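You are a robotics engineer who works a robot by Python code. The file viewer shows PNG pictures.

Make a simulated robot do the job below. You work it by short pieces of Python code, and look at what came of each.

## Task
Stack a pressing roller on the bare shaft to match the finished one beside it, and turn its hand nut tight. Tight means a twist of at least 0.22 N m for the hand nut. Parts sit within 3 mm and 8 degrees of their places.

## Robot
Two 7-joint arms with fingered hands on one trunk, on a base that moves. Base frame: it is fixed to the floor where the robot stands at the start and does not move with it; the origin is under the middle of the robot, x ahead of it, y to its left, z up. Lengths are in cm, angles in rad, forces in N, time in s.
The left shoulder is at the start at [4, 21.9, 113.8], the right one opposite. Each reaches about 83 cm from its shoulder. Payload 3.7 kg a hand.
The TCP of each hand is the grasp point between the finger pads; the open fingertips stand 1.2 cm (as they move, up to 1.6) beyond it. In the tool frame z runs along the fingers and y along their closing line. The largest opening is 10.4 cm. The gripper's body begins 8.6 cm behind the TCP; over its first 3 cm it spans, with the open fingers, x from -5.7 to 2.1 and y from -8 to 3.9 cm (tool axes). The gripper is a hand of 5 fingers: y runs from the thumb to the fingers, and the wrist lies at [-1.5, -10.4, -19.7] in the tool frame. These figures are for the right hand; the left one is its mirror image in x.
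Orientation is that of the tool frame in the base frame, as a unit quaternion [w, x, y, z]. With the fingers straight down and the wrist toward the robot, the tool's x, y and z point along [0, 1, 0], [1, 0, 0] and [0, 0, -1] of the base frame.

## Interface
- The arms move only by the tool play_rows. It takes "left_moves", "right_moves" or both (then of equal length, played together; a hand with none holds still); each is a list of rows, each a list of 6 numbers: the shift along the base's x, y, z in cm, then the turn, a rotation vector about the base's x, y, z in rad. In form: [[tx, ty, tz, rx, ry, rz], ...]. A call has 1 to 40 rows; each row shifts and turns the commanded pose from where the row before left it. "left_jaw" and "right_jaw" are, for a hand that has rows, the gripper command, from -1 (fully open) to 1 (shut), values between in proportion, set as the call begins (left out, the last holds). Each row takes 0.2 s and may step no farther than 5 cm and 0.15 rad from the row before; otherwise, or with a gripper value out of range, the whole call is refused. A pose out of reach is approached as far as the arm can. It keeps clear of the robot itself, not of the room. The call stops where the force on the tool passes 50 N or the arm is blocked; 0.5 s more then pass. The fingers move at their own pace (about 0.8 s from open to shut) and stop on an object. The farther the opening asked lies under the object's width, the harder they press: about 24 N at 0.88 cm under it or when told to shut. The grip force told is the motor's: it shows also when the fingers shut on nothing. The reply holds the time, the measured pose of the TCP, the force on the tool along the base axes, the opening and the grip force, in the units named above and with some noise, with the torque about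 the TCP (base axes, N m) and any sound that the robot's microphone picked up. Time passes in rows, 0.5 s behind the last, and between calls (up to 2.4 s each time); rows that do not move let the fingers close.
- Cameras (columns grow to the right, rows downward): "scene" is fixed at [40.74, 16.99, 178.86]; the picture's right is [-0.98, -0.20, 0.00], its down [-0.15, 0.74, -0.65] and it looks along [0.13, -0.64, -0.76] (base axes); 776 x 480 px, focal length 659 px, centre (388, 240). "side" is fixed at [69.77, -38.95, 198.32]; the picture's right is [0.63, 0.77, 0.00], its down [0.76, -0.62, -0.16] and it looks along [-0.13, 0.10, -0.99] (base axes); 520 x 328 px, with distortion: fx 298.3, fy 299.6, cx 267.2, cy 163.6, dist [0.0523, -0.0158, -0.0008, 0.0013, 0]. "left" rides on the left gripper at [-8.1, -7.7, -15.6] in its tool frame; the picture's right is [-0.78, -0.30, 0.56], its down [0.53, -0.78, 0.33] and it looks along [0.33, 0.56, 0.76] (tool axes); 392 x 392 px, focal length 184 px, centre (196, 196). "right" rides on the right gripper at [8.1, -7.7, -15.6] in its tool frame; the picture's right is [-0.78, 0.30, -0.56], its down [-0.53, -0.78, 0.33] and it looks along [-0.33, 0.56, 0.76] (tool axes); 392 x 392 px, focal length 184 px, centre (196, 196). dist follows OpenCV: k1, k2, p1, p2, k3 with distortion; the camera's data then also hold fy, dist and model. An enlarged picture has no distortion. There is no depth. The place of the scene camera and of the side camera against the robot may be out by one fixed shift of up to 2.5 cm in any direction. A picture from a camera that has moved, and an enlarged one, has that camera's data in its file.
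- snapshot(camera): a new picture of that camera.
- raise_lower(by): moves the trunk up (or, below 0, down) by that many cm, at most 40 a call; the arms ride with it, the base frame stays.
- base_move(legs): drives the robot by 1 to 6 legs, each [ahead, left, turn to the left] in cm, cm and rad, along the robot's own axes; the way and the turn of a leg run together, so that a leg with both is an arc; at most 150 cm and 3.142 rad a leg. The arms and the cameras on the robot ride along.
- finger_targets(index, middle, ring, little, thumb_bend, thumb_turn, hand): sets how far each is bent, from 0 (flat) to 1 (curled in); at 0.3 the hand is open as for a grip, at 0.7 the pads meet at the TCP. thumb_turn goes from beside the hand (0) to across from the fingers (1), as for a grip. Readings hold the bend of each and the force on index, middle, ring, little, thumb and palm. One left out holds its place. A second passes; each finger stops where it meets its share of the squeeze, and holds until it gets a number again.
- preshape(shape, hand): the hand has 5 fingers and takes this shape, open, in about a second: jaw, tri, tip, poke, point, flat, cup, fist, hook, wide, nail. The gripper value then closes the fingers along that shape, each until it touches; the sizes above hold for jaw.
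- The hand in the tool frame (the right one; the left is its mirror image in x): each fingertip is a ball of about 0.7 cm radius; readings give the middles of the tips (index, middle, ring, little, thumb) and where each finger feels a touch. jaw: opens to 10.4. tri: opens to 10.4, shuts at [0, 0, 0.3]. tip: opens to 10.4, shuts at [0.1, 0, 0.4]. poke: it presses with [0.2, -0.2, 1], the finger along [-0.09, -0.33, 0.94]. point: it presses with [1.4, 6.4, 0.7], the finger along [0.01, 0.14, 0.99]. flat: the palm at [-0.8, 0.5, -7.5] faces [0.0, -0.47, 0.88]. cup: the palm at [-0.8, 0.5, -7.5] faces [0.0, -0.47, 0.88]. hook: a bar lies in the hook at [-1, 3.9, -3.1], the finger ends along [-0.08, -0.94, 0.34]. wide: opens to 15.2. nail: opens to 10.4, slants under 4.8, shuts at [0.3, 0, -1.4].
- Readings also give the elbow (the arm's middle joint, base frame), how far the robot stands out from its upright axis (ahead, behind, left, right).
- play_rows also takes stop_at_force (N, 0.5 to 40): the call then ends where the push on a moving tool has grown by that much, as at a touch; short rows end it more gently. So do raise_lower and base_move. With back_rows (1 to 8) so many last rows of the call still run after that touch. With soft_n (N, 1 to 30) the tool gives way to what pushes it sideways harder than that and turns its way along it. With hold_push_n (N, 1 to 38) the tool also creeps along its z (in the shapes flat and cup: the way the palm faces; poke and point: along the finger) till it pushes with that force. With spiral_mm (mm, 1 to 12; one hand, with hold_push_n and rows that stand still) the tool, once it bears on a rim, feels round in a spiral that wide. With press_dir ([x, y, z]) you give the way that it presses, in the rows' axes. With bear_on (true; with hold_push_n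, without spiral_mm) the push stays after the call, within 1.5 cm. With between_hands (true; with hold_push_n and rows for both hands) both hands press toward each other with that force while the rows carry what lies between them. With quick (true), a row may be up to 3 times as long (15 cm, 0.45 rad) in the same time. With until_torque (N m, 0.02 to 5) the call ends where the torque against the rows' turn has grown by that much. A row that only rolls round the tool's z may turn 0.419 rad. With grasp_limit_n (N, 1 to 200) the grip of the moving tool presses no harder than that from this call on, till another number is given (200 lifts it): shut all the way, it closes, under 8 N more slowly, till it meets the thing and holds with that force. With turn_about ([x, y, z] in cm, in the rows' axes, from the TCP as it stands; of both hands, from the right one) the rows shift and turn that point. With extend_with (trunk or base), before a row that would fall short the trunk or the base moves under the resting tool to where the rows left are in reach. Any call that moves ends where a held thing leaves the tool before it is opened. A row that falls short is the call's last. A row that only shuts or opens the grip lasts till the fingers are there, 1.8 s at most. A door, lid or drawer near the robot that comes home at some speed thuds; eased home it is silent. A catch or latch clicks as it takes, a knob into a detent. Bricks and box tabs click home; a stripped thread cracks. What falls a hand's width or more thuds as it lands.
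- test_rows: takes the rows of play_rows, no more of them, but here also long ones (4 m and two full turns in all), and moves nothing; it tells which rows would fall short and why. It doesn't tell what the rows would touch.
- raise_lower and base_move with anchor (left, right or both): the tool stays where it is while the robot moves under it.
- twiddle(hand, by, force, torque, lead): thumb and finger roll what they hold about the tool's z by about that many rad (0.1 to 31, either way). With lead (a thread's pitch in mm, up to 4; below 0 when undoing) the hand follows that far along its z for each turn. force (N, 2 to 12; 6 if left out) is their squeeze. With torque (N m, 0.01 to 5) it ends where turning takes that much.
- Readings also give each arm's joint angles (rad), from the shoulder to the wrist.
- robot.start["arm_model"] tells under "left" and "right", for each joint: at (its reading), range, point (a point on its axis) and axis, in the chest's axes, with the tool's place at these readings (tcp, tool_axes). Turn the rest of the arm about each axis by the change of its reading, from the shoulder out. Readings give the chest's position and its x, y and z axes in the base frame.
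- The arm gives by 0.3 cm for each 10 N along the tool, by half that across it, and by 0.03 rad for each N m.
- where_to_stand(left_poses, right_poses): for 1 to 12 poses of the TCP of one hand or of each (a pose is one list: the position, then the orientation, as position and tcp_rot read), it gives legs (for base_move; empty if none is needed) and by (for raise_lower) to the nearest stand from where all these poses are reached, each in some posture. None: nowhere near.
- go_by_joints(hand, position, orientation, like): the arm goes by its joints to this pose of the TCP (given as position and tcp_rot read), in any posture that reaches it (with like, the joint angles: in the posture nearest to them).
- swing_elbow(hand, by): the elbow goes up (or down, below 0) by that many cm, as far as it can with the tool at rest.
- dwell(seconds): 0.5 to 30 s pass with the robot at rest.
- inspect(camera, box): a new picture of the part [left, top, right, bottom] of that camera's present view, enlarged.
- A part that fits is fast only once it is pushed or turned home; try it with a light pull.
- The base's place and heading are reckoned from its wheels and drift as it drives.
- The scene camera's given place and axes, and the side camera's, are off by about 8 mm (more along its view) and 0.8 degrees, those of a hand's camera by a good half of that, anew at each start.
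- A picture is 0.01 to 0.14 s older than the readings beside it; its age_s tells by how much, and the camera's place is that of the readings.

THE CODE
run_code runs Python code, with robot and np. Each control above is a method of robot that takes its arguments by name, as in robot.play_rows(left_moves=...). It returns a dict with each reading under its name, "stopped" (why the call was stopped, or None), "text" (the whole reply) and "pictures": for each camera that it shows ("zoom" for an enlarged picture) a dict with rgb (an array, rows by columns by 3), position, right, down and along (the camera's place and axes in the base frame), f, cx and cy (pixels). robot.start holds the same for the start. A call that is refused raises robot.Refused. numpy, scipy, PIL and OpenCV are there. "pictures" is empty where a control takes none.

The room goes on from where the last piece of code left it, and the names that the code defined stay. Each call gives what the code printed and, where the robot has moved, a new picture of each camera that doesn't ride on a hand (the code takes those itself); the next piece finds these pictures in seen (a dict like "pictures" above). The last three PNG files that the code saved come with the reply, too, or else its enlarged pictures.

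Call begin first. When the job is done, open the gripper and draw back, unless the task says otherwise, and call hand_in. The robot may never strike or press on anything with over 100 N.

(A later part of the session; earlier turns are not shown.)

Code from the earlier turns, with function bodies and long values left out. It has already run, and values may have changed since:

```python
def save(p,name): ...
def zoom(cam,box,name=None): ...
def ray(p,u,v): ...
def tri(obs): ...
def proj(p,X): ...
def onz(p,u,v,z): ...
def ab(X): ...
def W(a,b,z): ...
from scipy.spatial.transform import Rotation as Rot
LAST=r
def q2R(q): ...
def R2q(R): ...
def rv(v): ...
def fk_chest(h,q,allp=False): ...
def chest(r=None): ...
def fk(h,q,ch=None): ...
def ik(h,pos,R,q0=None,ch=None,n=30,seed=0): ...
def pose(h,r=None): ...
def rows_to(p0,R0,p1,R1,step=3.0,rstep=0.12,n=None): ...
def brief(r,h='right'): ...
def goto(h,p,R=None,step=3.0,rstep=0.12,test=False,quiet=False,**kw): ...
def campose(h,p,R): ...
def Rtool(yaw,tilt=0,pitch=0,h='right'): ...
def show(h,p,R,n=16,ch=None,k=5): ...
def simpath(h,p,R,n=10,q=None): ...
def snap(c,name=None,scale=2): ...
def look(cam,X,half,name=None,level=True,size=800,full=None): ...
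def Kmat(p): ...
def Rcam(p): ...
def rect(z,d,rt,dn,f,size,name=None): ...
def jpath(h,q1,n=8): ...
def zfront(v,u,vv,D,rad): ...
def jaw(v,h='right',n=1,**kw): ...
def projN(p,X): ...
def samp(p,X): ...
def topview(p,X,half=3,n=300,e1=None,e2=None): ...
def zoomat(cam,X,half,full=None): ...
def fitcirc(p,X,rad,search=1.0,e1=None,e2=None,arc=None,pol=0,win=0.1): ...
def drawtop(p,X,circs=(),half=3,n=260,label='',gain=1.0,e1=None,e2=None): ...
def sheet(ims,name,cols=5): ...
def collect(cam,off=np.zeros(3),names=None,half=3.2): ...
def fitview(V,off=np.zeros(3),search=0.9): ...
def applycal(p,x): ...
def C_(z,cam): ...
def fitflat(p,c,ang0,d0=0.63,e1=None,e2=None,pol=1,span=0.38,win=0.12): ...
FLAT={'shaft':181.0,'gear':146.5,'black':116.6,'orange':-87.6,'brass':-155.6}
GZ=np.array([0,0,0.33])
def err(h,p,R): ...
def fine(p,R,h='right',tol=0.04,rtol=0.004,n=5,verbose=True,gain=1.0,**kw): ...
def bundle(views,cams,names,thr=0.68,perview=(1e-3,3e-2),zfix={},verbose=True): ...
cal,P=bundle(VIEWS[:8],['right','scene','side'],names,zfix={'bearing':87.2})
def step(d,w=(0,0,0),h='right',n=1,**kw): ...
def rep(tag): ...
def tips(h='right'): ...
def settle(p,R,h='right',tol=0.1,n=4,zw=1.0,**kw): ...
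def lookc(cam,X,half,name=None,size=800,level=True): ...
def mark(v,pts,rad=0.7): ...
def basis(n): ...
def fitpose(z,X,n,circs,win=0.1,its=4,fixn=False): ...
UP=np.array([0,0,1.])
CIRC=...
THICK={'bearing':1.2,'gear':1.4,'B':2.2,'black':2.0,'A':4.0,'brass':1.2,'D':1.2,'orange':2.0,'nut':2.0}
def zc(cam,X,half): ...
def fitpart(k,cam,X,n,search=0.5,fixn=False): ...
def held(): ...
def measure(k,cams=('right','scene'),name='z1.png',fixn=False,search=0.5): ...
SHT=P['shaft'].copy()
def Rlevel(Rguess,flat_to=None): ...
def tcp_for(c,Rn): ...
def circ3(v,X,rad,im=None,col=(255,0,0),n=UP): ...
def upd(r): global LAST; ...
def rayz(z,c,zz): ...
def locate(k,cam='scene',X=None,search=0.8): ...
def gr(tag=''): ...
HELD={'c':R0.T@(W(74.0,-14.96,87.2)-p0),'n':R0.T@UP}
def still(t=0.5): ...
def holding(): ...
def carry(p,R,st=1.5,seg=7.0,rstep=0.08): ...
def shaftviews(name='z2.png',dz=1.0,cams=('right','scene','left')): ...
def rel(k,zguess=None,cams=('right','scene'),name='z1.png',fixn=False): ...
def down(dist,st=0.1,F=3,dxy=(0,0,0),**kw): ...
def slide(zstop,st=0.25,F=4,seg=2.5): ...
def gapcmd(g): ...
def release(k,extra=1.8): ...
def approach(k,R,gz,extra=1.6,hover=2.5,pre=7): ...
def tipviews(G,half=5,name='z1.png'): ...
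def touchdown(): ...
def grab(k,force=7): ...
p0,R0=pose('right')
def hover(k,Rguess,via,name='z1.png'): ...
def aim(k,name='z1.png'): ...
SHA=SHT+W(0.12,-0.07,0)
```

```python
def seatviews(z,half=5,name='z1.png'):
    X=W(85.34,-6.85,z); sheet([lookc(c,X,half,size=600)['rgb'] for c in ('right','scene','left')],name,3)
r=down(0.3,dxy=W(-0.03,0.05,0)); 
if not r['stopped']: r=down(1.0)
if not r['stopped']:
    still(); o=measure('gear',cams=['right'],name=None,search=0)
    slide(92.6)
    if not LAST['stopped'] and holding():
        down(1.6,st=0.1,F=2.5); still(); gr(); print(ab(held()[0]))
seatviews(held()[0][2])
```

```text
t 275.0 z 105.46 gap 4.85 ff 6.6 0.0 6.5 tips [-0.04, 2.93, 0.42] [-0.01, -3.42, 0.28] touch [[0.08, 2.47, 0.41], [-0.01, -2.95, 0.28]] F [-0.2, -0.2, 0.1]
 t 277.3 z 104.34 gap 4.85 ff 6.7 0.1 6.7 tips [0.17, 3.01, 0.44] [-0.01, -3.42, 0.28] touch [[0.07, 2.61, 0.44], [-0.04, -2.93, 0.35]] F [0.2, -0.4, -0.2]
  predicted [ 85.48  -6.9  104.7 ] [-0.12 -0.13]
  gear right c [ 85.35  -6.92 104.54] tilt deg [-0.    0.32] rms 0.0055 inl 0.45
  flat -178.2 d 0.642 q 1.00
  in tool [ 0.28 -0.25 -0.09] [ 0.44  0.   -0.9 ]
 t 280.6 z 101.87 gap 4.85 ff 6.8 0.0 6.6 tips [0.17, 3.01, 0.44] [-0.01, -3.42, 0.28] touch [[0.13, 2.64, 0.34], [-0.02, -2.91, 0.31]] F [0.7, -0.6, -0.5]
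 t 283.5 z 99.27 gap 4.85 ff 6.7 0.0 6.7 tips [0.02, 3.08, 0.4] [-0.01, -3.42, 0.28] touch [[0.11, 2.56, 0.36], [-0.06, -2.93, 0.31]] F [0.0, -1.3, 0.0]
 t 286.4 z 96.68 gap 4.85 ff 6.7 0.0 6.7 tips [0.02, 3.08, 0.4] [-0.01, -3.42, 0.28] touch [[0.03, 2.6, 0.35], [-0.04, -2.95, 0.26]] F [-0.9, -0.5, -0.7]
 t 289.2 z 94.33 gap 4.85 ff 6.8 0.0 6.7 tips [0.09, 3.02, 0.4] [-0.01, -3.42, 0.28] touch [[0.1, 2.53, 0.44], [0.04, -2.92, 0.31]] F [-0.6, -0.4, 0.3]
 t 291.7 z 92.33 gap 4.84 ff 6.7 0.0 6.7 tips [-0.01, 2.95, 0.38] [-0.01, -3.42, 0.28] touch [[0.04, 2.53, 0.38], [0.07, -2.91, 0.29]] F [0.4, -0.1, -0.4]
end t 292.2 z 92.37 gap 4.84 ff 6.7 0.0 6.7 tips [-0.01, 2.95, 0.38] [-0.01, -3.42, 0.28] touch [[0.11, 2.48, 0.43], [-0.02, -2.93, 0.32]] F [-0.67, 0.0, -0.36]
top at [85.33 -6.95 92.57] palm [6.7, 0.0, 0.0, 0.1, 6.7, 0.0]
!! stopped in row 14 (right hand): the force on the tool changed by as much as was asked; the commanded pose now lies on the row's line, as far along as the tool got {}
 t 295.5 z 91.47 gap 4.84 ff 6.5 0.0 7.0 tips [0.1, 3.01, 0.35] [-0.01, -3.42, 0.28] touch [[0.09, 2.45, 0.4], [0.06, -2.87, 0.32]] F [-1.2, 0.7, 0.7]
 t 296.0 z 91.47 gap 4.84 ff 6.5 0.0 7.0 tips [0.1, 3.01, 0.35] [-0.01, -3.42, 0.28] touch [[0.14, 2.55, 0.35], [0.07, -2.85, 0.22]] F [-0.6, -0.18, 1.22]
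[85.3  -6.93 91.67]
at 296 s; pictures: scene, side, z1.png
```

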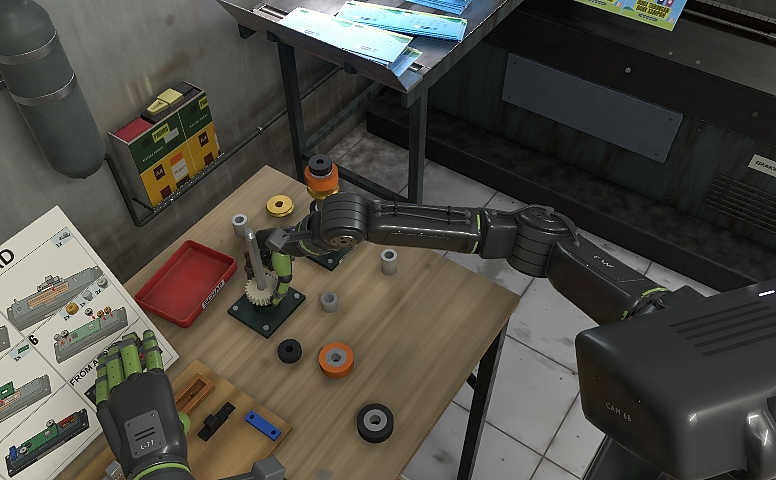

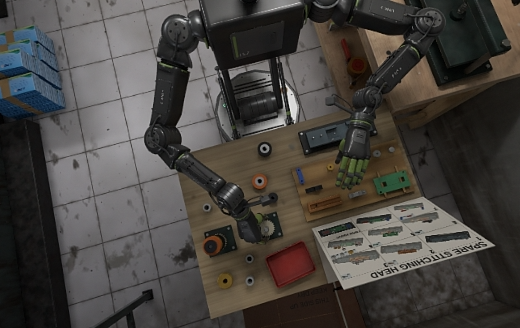

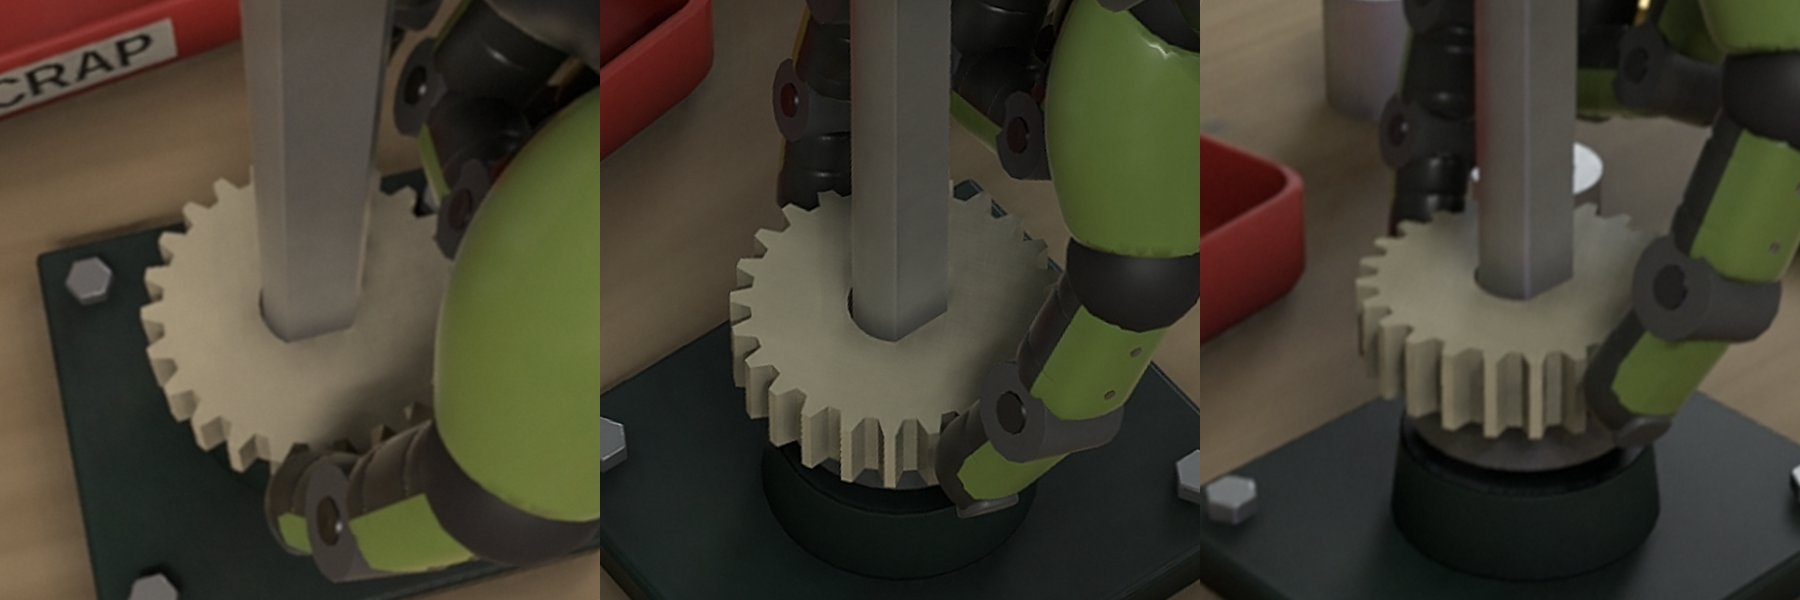

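```python
release('gear')
full=C_(robot.snapshot(camera='scene')['pictures']['scene'],'scene')
print('plate corners',[ab(onz(full,*uv,86.8)) for uv in [(305,295),(266,336),(228,312)]])
R=Rtool(-0.5,0.45,0)
goto('right',W(79,-11.5,98),R,quiet=True)
G=approach('B',R,87.25)
step([0,0,-0.35],n=2); still(); gr(); print([ab(t) for t in tips()])
tipviews(G,4)
```

```text
open t 297.6 z 91.47 gap 7.77 ff 0.0 0.0 0.0 tips [-0.07, 4.51, 0.44] [0.01, -4.48, 0.35] touch [] F [-0.1, 0.0, 0.44]
plate corners [array([ 81.26, -12.01,  86.8 ]), array([81.03, -2.04, 86.8 ]), array([89.44, -1.78, 86.8 ])]
   err [0.07, -0.09, 0.02] [0.0042, -0.0012, -0.0064]
  B right c [ 76.82 -13.28  88.19] tilt deg [ 0. -0.] rms 0.0028 inl 0.97
located [ 76.82 -13.28  88.2 ] was [ 76.73 -13.12  88.2 ]
   err [0.04, 0.11, 0.12] [0.0033, 0.0083, 0.0031]
 t 311.0 z 87.36 gap 4.27 ff 0.1 0.1 0.0 tips [0.04, 2.84, 0.38] [-0.02, -3.06, 0.31] touch [] F [0.07, 0.3, 0.08]
[array([ 79.42, -14.59,  87.06]), array([ 74.21, -11.82,  87.05])]
at 311 s; pictures: scene, side, z1.png
```

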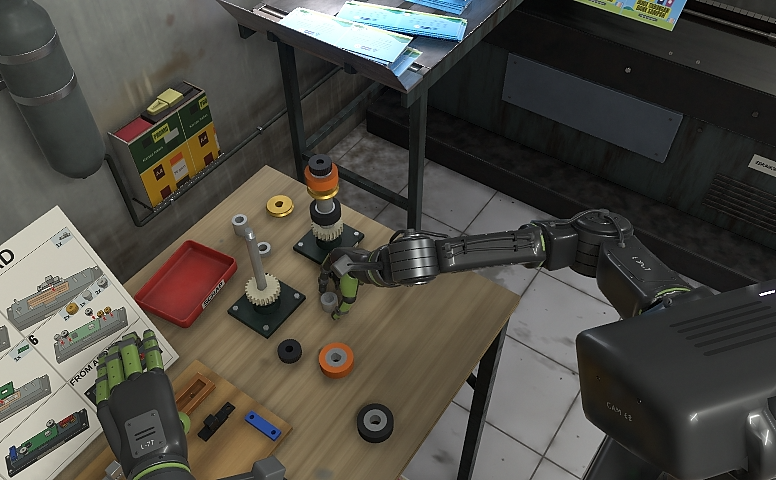

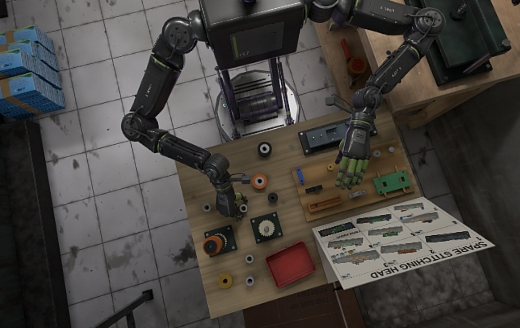

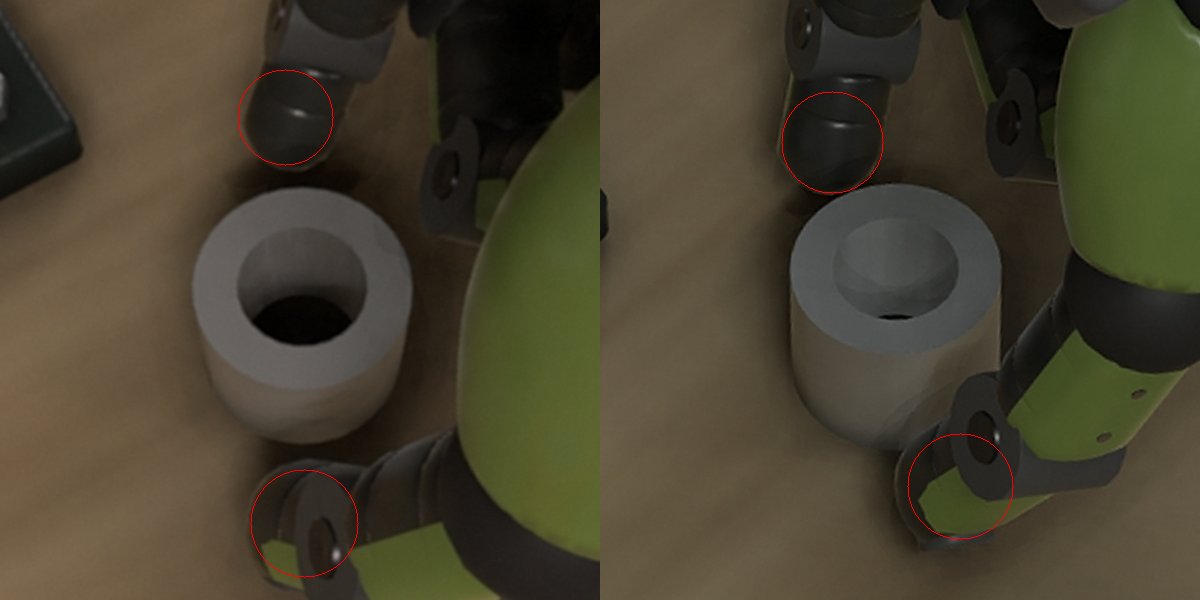

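```python
step([0,0,0.3])
o=grab('B')
```

```text
shut t 313.4 z 87.69 gap 2.17 ff 6.5 0.0 6.2 tips [-0.04, 1.88, 0.33] [-0.01, -1.92, 0.34] touch [[-0.01, 1.35, 0.44], [-0.08, -1.26, 0.29]] F [-0.27, 0.28, -0.03]
  predicted [ 76.82 -13.28  88.2 ] [-0. -0.]
  B right c [ 76.92 -13.1   88.2 ] tilt deg [ 1.29 -0.64] rms 0.0028 inl 0.82
  in tool [ 0.68 -0.01 -0.24] [ 0.44  0.03 -0.9 ]
lift t 315.0 z 88.48 gap 2.17 ff 6.5 0.1 6.5 tips [-0.04, 1.88, 0.33] [-0.01, -1.92, 0.34] touch [[-0.01, 1.4, 0.38], [-0.02, -1.27, 0.26]] F [0.4, -0.4, 0.6]
hold t 316.5 z 88.45 gap 2.17 ff 6.6 0.1 6.5 tips [-0.04, 1.88, 0.33] [-0.01, -1.92, 0.34] touch [[0.02, 1.38, 0.37], [0.04, -1.33, 0.27]] F [-0.06, 0.16, -0.3]
  predicted [ 77.   -12.97  88.96] [ 1.45 -0.64]
  B right c [ 76.9  -13.27  88.95] tilt deg [ 1.22 -0.34] rms 0.0030 inl 0.87
  B scene c [ 76.8  -13.05  89.11] tilt deg [ 1.11 -0.39] rms 0.0048 inl 0.72
  in tool [ 0.39  0.05 -0.37] [ 0.44  0.03 -0.9 ]
at 317 s; pictures: scene, side, z1.png
```

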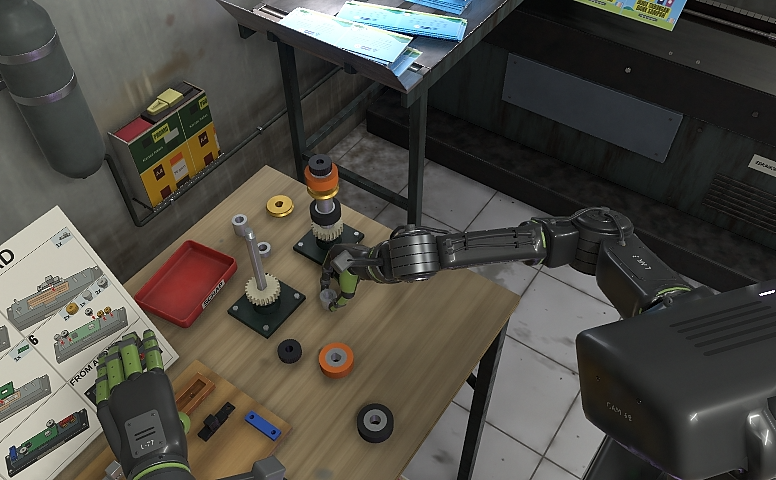

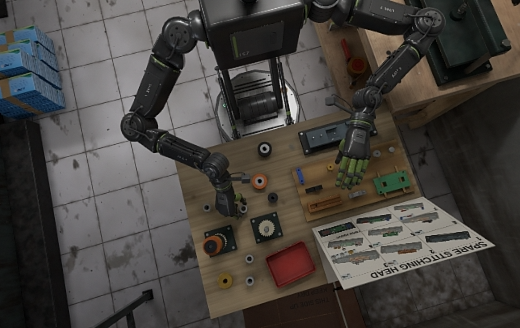

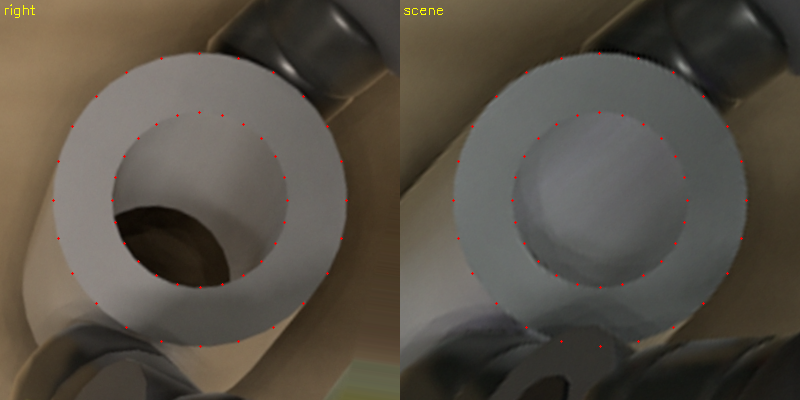

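```python
HELD['c']=np.array([0.53,0.02,-0.3])
o=hover('B',Rtool(-0.3,0.45),[(77,-12)])
shaftviews()
```

```text
t 317.7 z 93.39 gap 2.27 ff 6.6 0.0 6.5 tips [-0.04, 1.88, 0.33] [-0.01, -1.92, 0.34] touch [[0.03, 1.39, 0.39], [-0.11, -1.35, 0.3]] F [0.2, 0.5, 0.5]
 t 318.9 z 98.63 gap 2.27 ff 6.5 0.0 6.4 tips [-0.04, 1.88, 0.33] [-0.01, -1.92, 0.34] touch [[0.0, 1.38, 0.38], [-0.17, -1.23, 0.29]] F [0.6, -0.3, 0.1]
 t 320.2 z 103.70 gap 2.28 ff 6.6 0.0 6.7 tips [0.14, 1.75, 0.39] [-0.01, -1.92, 0.34] touch [[0.16, 1.44, 0.43], [-0.08, -1.27, 0.27]] F [-0.1, -0.4, -0.2]
 t 321.3 z 109.09 gap 2.28 ff 6.5 0.0 6.6 tips [0.14, 1.75, 0.39] [-0.01, -1.92, 0.34] touch [[0.04, 1.4, 0.38], [0.03, -1.3, 0.18]] F [0.8, 1.1, -0.5]
 t 322.7 z 108.88 gap 2.28 ff 6.6 0.0 6.6 tips [0.14, 1.75, 0.39] [0.13, -1.92, 0.28] touch [[0.08, 1.36, 0.36], [-0.03, -1.29, 0.32]] F [0.0, -0.8, -0.3]
 t 324.0 z 108.82 gap 2.28 ff 6.5 0.0 6.5 tips [0.14, 1.75, 0.39] [0.13, -1.92, 0.28] touch [[0.07, 1.42, 0.4], [0.02, -1.31, 0.29]] F [0.4, -0.4, -0.2]
   err [-0.05, -0.08, 0.01] [-0.0055, 0.0052, 0.0011]
  predicted [ 85.5   -6.84 108.49] [-0.14 -0.41]
  B right c [ 85.57  -6.79 108.51] tilt deg [-0.92 -0.68] rms 0.0033 inl 0.89
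  B scene c [ 85.36  -6.78 108.58] tilt deg [-0.89 -0.67] rms 0.0036 inl 0.69
  in tool [ 0.6   0.07 -0.29] [ 0.43  0.02 -0.9 ]
shaft minus part: by hand cam [-0.11 -0.13 -2.92]  by scene [-0.09 -0.02 -2.92]
at 326 s; pictures: scene, side, z1.png, z2.png
```

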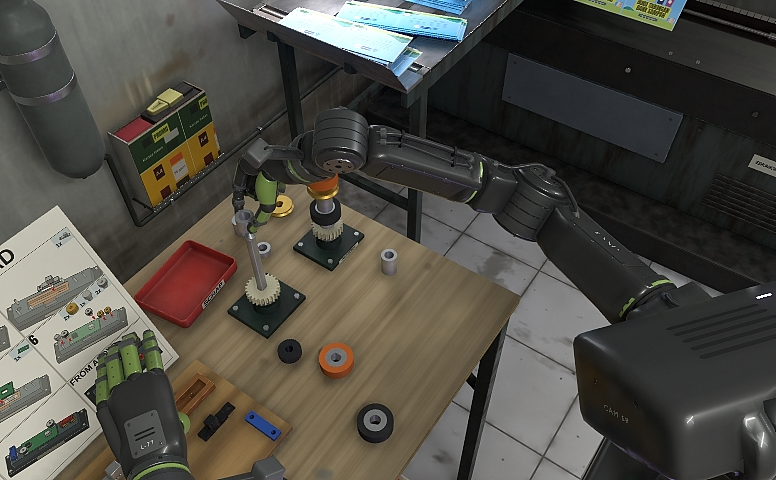

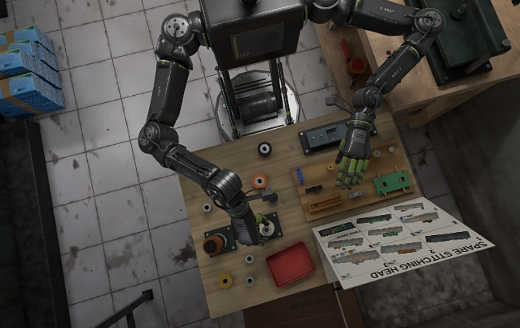

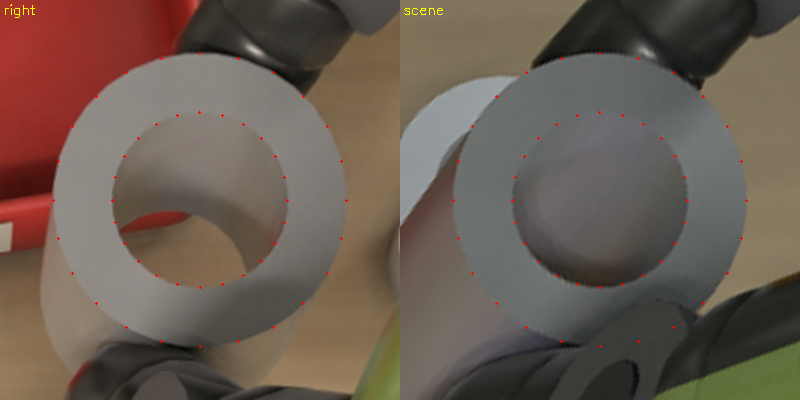

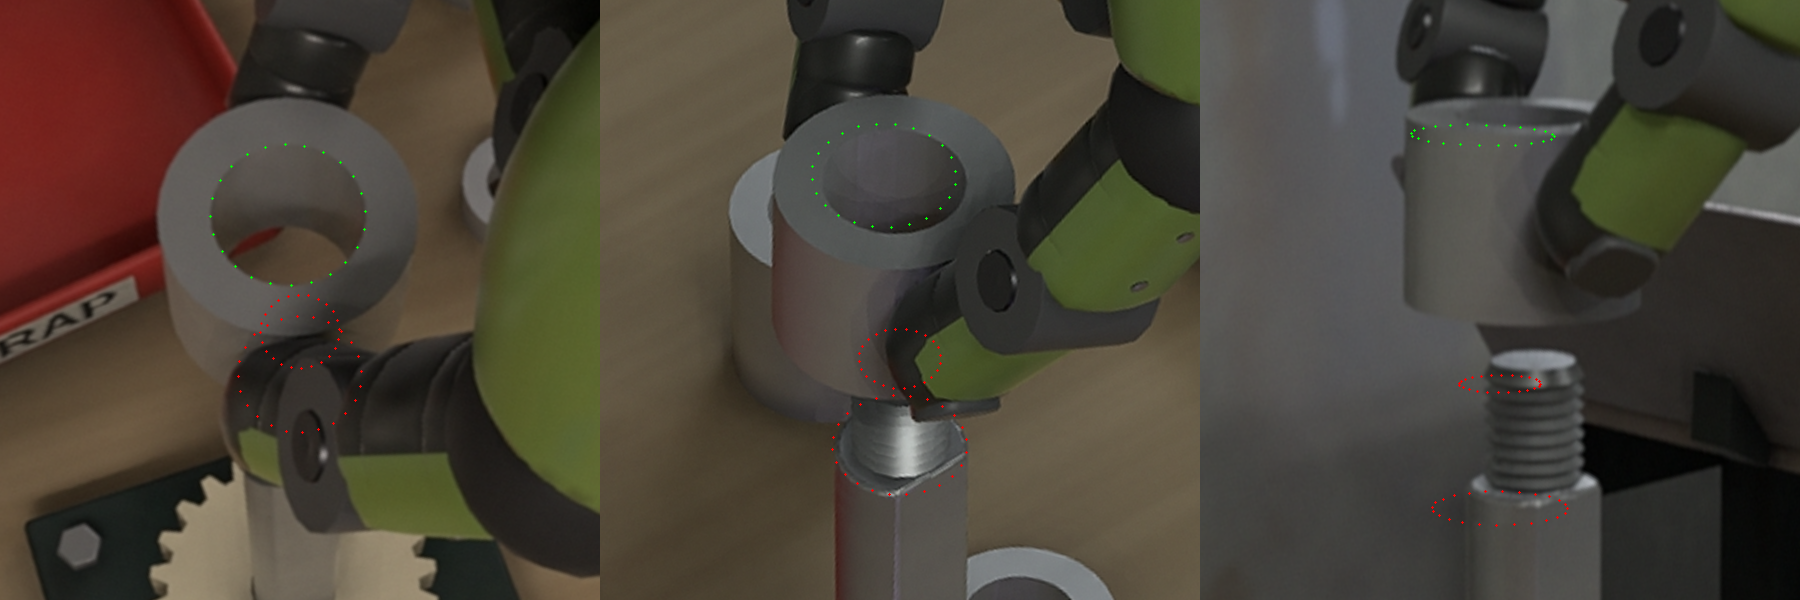

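```python
def correct(k,o,dz=0.0,bias=np.zeros(3)):
    c,n,_=o['right']; cs=rayz(o['scene'][2],o['scene'][0],c[2])
    d=0.5*((SHA-c)+(SHT-cs))+bias; d[2]=dz
    p0,R0=pose('right'); Rn=Rlevel(R0,FLAT['shaft'] if k in FLAT else None)
    w=Rot.from_matrix(Rn@R0.T).as_rotvec()
    if np.linalg.norm(w)<0.006: w*=0
    d=d+(R0@HELD['c']-rv(w)@R0@HELD['c'])
    step(d,w,n=2); still()
correct('B',o,-0.2)
o=aim('B')
r=down(1.6,st=0.15,F=2.5); still(); gr()
o=aim('B')
```

```text
predicted [ 85.44  -6.92 108.34] [-0.22 -0.22]
  B right c [ 85.37  -6.88 108.17] tilt deg [ 0.01 -0.2 ] rms 0.0029 inl 0.85
  B scene c [ 85.26  -6.91 108.28] tilt deg [-0.18 -0.2 ] rms 0.0039 inl 0.68
  in tool [ 0.55 -0.02 -0.13] [ 0.44  0.02 -0.9 ]
shaft minus part: by hand cam [ 0.09 -0.04 -2.58]  by scene [-0.01  0.12 -2.58]
 t 329.6 z 106.13 gap 2.28 ff 6.5 0.0 6.5 tips [0.14, 1.75, 0.39] [0.13, -1.92, 0.28] touch [[0.06, 1.35, 0.39], [0.01, -1.27, 0.26]] F [0.8, -0.6, -0.6]
 t 330.1 z 106.14 gap 2.28 ff 6.4 0.0 6.5 tips [0.14, 1.75, 0.39] [0.13, -1.92, 0.28] touch [[0.05, 1.46, 0.46], [0.0, -1.27, 0.31]] F [0.04, -0.55, -0.3]
  predicted [ 85.37  -6.81 106.49] [ 0.17 -0.19]
  B right c [ 85.42  -6.88 106.65] tilt deg [ 0.03 -0.17] rms 0.0029 inl 0.92
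  B scene c [ 85.29  -6.85 106.68] tilt deg [-0.2  -0.09] rms 0.0039 inl 0.70
  in tool [ 0.56  0.05 -0.29] [ 0.44  0.02 -0.9 ]
shaft minus part: by hand cam [ 0.04 -0.04 -1.06]  by scene [ 0.01  0.02 -1.06]
at 330 s; pictures: scene, side, z1.png
```

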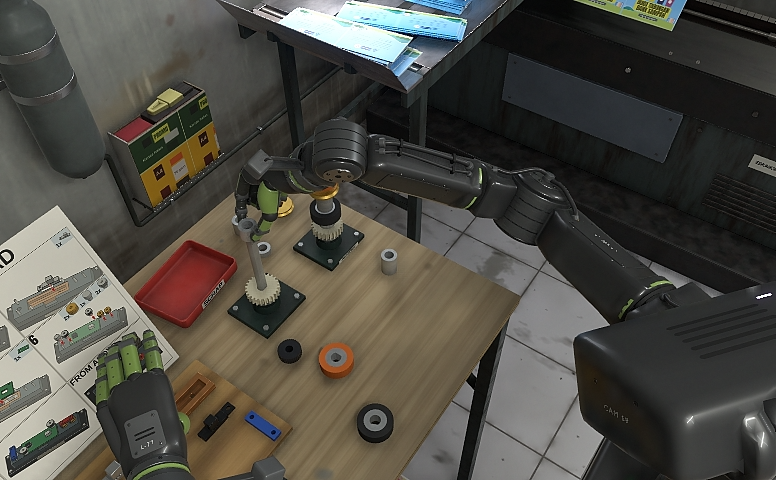

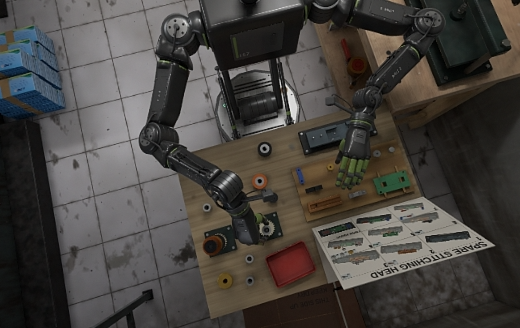

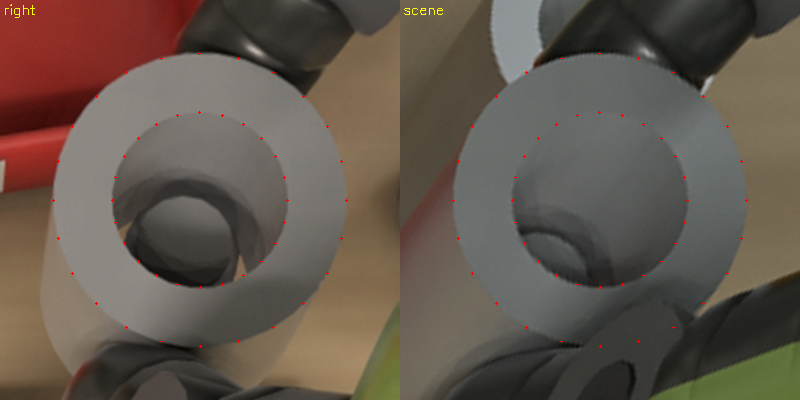

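```python
def finish(k,ztop):
    r=down(1.3)
    if r['stopped']: print('stopped at the shoulder?',ab(held()[0])); return False
    slide(ztop+0.9)
    if abs(held()[0][2]-(ztop+0.9))>0.4 or not holding(): print('stopped on the way'); return False
    down(1.6,st=0.1,F=2.5); still(); gr(); print('top',ab(held()[0]),'expected',ztop); return True
finish('B',93.85)
seatviews(held()[0][2])
```

```text
t 333.1 z 104.90 gap 2.29 ff 6.5 0.0 6.7 tips [0.14, 1.75, 0.39] [0.13, -1.92, 0.28] touch [[0.16, 1.37, 0.43], [0.0, -1.4, 0.33]] F [0.2, 1.8, 0.0]
 t 336.1 z 102.32 gap 2.3 ff 5.8 0.0 6.6 tips [0.14, 1.75, 0.39] [0.03, -2.01, 0.32] touch [[0.11, 1.33, 0.38], [-0.01, -1.37, 0.37]] F [-0.1, 0.4, 1.5]
 t 339.0 z 99.70 gap 2.22 ff 6.1 0.1 6.6 tips [0.12, 1.78, 0.38] [-0.01, -2.02, 0.28] touch [[0.13, 1.28, 0.31], [0.02, -1.41, 0.27]] F [-0.3, 1.7, 0.0]
 t 342.0 z 97.22 gap 2.44 ff 6.2 0.0 6.3 tips [0.06, 1.82, 0.29] [0.05, -1.9, 0.31] touch [[0.07, 1.43, 0.43], [-0.03, -1.41, 0.32]] F [-0.3, -0.4, -0.3]
 t 345.0 z 94.92 gap 2.43 ff 6.0 0.0 6.6 tips [0.1, 1.75, 0.31] [0.05, -1.9, 0.31] touch [[0.09, 1.29, 0.35], [0.02, -1.45, 0.34]] F [0.3, 1.2, 0.2]
 t 346.5 z 94.02 gap 2.34 ff 6.1 0.1 7.0 tips [-0.05, 1.87, 0.42] [0.05, -1.9, 0.31] touch [[0.15, 1.38, 0.42], [-0.04, -1.32, 0.28]] F [-0.5, 1.2, 0.0]
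end t 347.0 z 94.02 gap 2.34 ff 6.1 0.0 6.8 tips [-0.05, 1.87, 0.42] [0.05, -1.9, 0.31] touch [[0.12, 1.39, 0.39], [0.07, -1.31, 0.27]] F [-0.32, 1.22, 0.03]
top at [85.52 -6.88 94.53] palm [6.1, 0.0, 0.0, 0.0, 6.8, 0.1]
!! stopped in row 12 (right hand): the force on the tool changed by as much as was asked; the commanded pose now lies on the row's line, as far along as the tool got {}
 t 349.9 z 93.33 gap 2.31 ff 6.1 0.1 6.7 tips [-0.05, 1.87, 0.42] [-0.02, -1.89, 0.31] touch [[0.09, 1.44, 0.39], [0.0, -1.38, 0.28]] F [-0.2, 0.7, 1.8]
 t 350.4 z 93.33 gap 2.31 ff 6.1 0.0 6.8 tips [-0.08, 1.78, 0.45] [-0.02, -1.89, 0.31] touch [[0.11, 1.4, 0.35], [-0.04, -1.23, 0.32]] F [-0.33, 0.44, 1.81]
top [85.49 -6.92 93.84] expected 93.85
at 350 s; pictures: scene, side, z1.png
```

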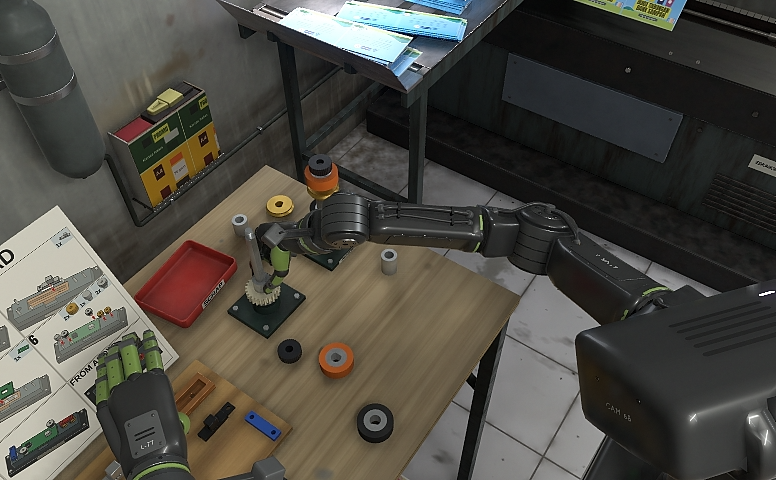

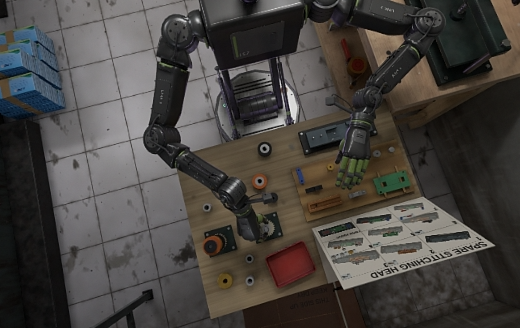

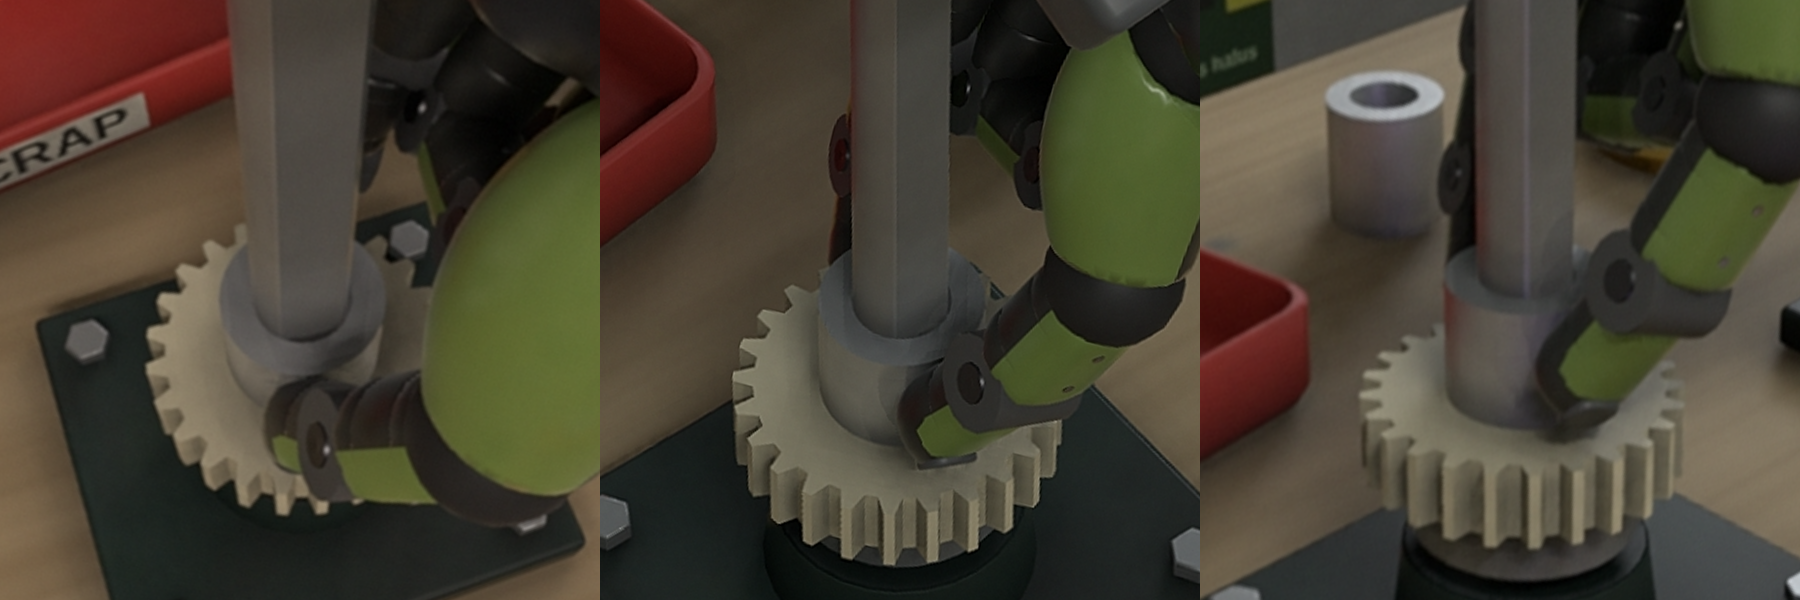

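```python
release('B')
goto('right',W(76,-11,102),Rtool(-0.4,0.45),quiet=True)
G=P['black'].copy(); G[2]=87.15
for yaw in [-0.87,-0.7]:
    R=Rtool(yaw,0.45)
    simpath('right',G-R@GZ,R,n=4)
    t=goto('right',G-R@GZ,R,test=True)
```

```text
open t 352.2 z 93.28 gap 4.58 ff 0.0 0.0 0.0 tips [0.05, 2.99, 0.41] [-0.08, -3.14, 0.3] touch [] F [-0.22, -0.03, 0.36]
   0.00 0.37 [ 1.1   0.73 -0.97  2.1   0.68 -1.64  1.73] [ 46.32 -36.76 104.4 ]
   0.00 0.18 [ 1.02  0.65 -1.06  2.24  0.51 -1.83  1.97] [ 46.78 -34.46 101.55]
   0.00 0.00 [ 1.    0.54 -1.26  2.32  0.38 -2.01  2.24] [ 47.93 -31.31  99.86]
   0.00 0.00 [ 1.36  0.36 -1.8   2.32  0.64 -2.01  2.91] [ 53.34 -26.12 107.68]
every row is in reach
right fingertips at the last pose, as now bent (base frame): [[53.3, -26.6, 87.1], [49.6, -24.1, 91.4], [47.7, -24.4, 91.4], [46.4, -24.6, 91.5], [51.6, -20.7, 87.2]]
   0.00 0.41 [ 1.1   0.75 -0.96  2.1   0.7  -1.6   1.69] [ 45.99 -37.17 104.48]
   0.00 0.27 [ 1.01  0.69 -1.05  2.25  0.54 -1.74  1.89] [ 46.04 -35.56 101.8 ]
   0.00 0.10 [ 0.92  0.58 -1.17  2.34  0.36 -1.9   2.07] [ 46.18 -32.71  98.58]
   0.00 0.00 [ 1.06  0.48 -1.54  2.37  0.34 -2.01  2.46] [ 49.11 -29.67 100.35]
every row is in reach
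right fingertips at the last pose, as now bent (base frame): [[53.8, -26.4, 87.1], [49.7, -24.6, 91.4], [47.8, -25.1, 91.4], [46.6, -25.6, 91.5], [51.1, -20.9, 87.2]]
at 355 s; pictures: scene, side
```

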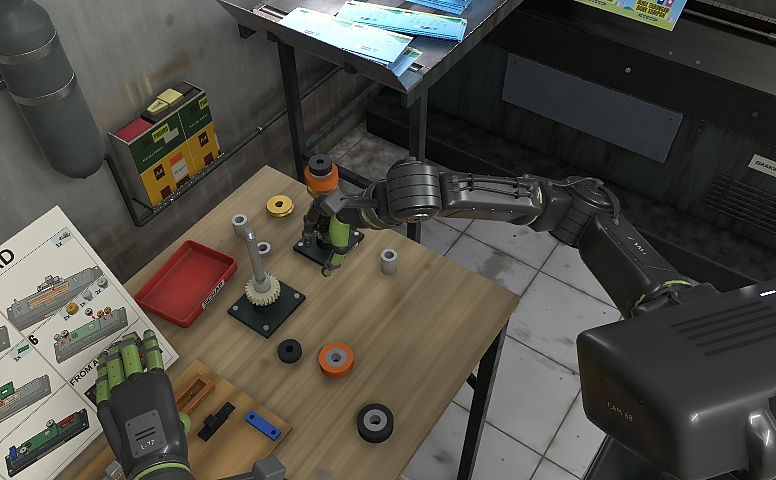

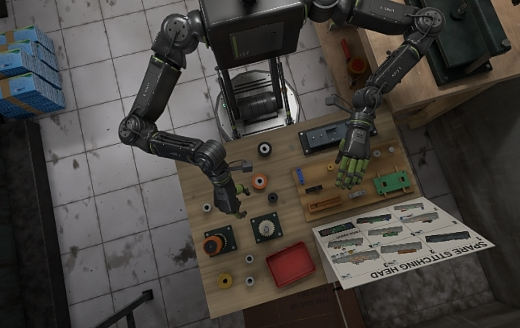

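```python
R=Rtool(0.0,0.45)
simpath('right',G-R@GZ,R,n=3)
t=goto('right',G-R@GZ,R,test=True)
G=approach('black',R,87.2)
step([0,0,-0.35],n=2); still(); gr(); print([ab(t) for t in tips()]); brief(LAST)
tipviews(G,5)
```

```text
0.00 0.39 [ 1.05  0.82 -0.95  2.12  0.79 -1.43  1.51] [ 44.25 -38.81 104.22]
   0.00 0.23 [ 0.92  0.83 -1.03  2.29  0.67 -1.36  1.56] [ 42.39 -39.09 101.61]
   0.00 0.12 [ 0.78  0.8  -1.14  2.39  0.48 -1.31  1.57] [ 40.73 -38.39  98.5 ]
every row is in reach
right fingertips at the last pose, as now bent (base frame): [[55.2, -24.9, 87.1], [50.9, -26.2, 91.4], [49.9, -27.8, 91.4], [49.3, -28.9, 91.5], [49.6, -22.4, 87.2]]
   err [-0.02, 0.14, -0.13] [-0.0001, 0.0041, 0.0015]
  black right c [57.56 -0.4  88.04] tilt deg [0. 0.] rms 0.0071 inl 0.78
located [57.57 -0.4  88.  ] was [57.48 -0.3  88.01]
   err [0.16, -0.18, 0.05] [-0.0001, 0.0041, 0.0015]
 t 365.7 z 87.60 gap 7.06 ff 0.1 0.1 0.0 tips [0.01, 4.17, 0.35] [0.05, -4.31, 0.23] touch [] F [0.16, 0.17, -0.36]
[array([61.62, -0.22, 87.3 ]), array([53.14, -0.22, 87.4 ])]
right t 365.7 ab [57.45 -0.37 87.6 ] F [-0.7, -0.8, 0.3] T [-0.01, 0.0, 0.0] gap 7.06 grip 0.2 ff [0.1, 0.1, 0.0, 0.0, 0.0, 0.0] q [0.805, 0.798, -1.145, 2.405, 0.496, -1.339, 1.58] elb [ 41.06 -38.2   97.76] stopped None
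    left_mean force : [0.24, -0.09, -0.03]
    right_mean force : [0.16, 0.17, -0.36]
at 366 s; pictures: scene, side, z1.png
```

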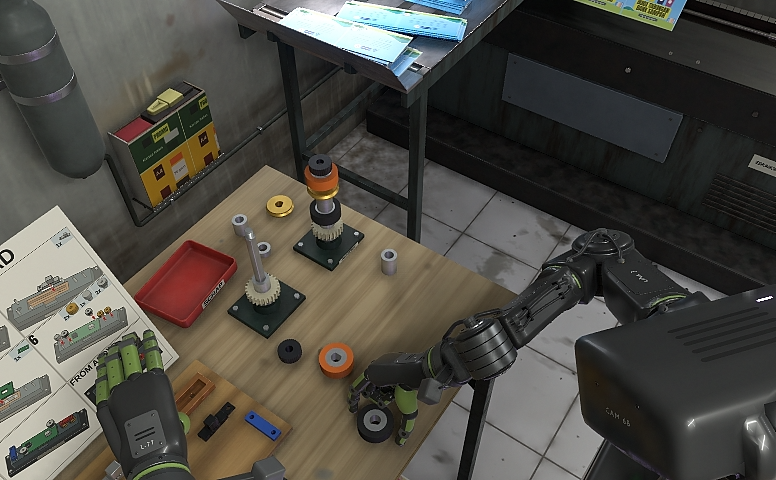

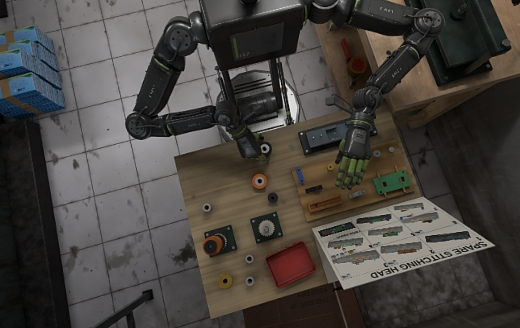

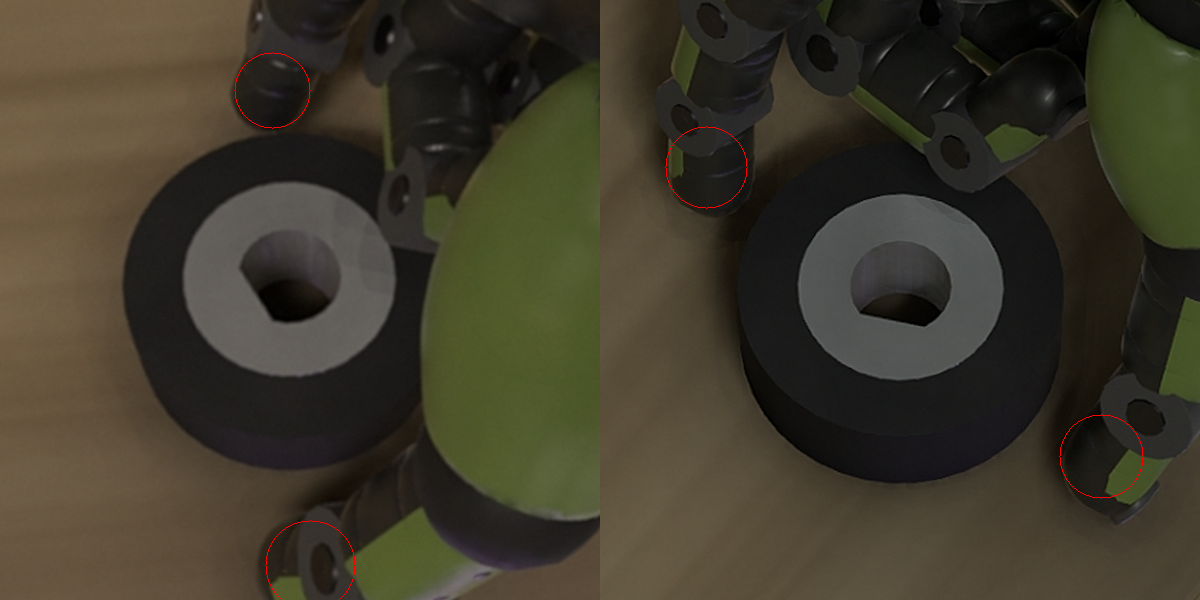

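```python
step(W(0.12,-0.15,-0.15)); still(); print([ab(t) for t in tips()])
o=grab('black')
p0,R0=pose('right'); z0=p0[2]+0.4
carry(W(60,-11,z0),Rtool(0.25,0.45))
Rn=Rlevel(Rtool(0.6,0.45))
carry(W(66,-15,z0),Rn)
still(); o=measure('black',cams=['right'])
down(2.0,st=0.12,F=2.5); still(); gr(); print(ab(held()[0])); brief(LAST)
```

```text
[array([61.73, -0.48, 87.05]), array([53.25, -0.48, 87.15])]
shut t 368.6 z 87.34 gap 4.71 ff 7.1 0.0 7.2 tips [-0.06, 2.87, 0.42] [0.06, -3.51, 0.36] touch [[-0.13, 2.42, 0.39], [0.06, -2.98, 0.31]] F [-0.01, 0.04, -0.01]
  predicted [57.57 -0.4  88.  ] [-0.  0.]
  black right c [57.22 -0.21 88.  ] tilt deg [0.06 0.24] rms 0.0060 inl 0.71
  flat 115.3 d 0.630 q 1.00
  in tool [ 0.66 -0.33 -0.42] [ 0.44  0.   -0.9 ]
lift t 370.2 z 88.16 gap 4.67 ff 7.0 0.0 7.0 tips [-0.06, 2.87, 0.42] [0.06, -3.51, 0.36] touch [[-0.1, 2.39, 0.46], [0.17, -3.05, 0.34]] F [-0.5, -0.2, -0.8]
hold t 371.7 z 88.15 gap 4.67 ff 7.0 0.0 7.0 tips [-0.06, 2.87, 0.42] [0.06, -3.51, 0.36] touch [[-0.08, 2.29, 0.4], [0.16, -2.97, 0.29]] F [-0.35, 0.14, -0.65]
  predicted [57.15 -0.19 88.81] [0.06 0.24]
  black right c [57.16 -0.14 88.85] tilt deg [-0.17  0.44] rms 0.0062 inl 0.65
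  flat 115.4 d 0.632 q 1.00
  black scene c [57.14 -0.32 88.76] tilt deg [-0.01  0.1 ] rms 0.0076 inl 0.82
  in tool [ 0.72 -0.32 -0.43] [ 0.44  0.   -0.9 ]
 t 373.1 z 88.52 gap 4.67 ff 7.0 0.0 7.0 tips [-0.06, 2.87, 0.42] [0.06, -3.51, 0.36] touch [[-0.07, 2.41, 0.4], [0.02, -3.0, 0.26]] F [0.2, -0.5, -0.5]
 t 374.6 z 88.46 gap 4.67 ff 7.1 0.0 7.0 tips [-0.06, 2.87, 0.42] [0.06, -3.51, 0.36] touch [[-0.02, 2.43, 0.37], [0.18, -2.96, 0.3]] F [-0.2, -1.2, 0.8]
 t 375.6 z 88.51 gap 4.67 ff 6.9 0.0 6.9 tips [-0.06, 2.87, 0.42] [0.06, -3.51, 0.36] touch [[-0.03, 2.36, 0.4], [0.08, -3.01, 0.33]] F [-0.1, -0.8, -0.3]
 t 376.6 z 88.51 gap 4.67 ff 6.9 0.0 7.0 tips [-0.06, 2.87, 0.42] [0.06, -3.51, 0.36] touch [[-0.09, 2.44, 0.45], [0.22, -2.94, 0.33]] F [0.3, -0.1, 0.4]
  predicted [ 65.45 -14.74  89.21] [-0.21  0.05]
  black right c [ 65.52 -14.78  89.17] tilt deg [-0.31  0.38] rms 0.0062 inl 0.71
  flat 149.9 d 0.634 q 1.00
  in tool [ 0.63 -0.28 -0.42] [ 0.45  0.   -0.89]
!! stopped in row 12 (right hand): the force on the tool changed by as much as was asked; the commanded pose now lies on the row's line, as far along as the tool got {}
 t 380.0 z 87.42 gap 4.74 ff 7.0 0.0 7.0 tips [-0.06, 2.87, 0.42] [0.06, -3.51, 0.36] touch [[-0.07, 2.31, 0.34], [0.09, -3.03, 0.28]] F [0.6, -0.7, -0.1]
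 t 380.5 z 87.42 gap 4.74 ff 6.8 0.0 7.2 tips [-0.06, 2.87, 0.42] [0.06, -3.51, 0.36] touch [[-0.15, 2.35, 0.35], [0.08, -2.88, 0.33]] F [-0.19, -0.62, 0.52]
[ 65.72 -15.    88.08]
right t 380.5 ab [ 66.17 -15.16  87.42] F [-0.6, -0.7, 0.9] T [-0.01, 0.02, 0.01] gap 4.74 grip 6.9 ff [6.8, 0.0, 0.1, 0.0, 7.2, 0.0] q [0.946, 1.077, -1.052, 1.744, 1.745, -0.93, -0.009] elb [ 37.98 -43.96 104.74] stopped None
    left_mean force : [0.24, 0.15, -0.35]
    right_mean force : [-0.19, -0.62, 0.52]
    right_touch : [[-0.15, 2.35, 0.35], None, None, None, [0.08, -2.88, 0.33]]
at 381 s; pictures: scene, side, z1.png
```

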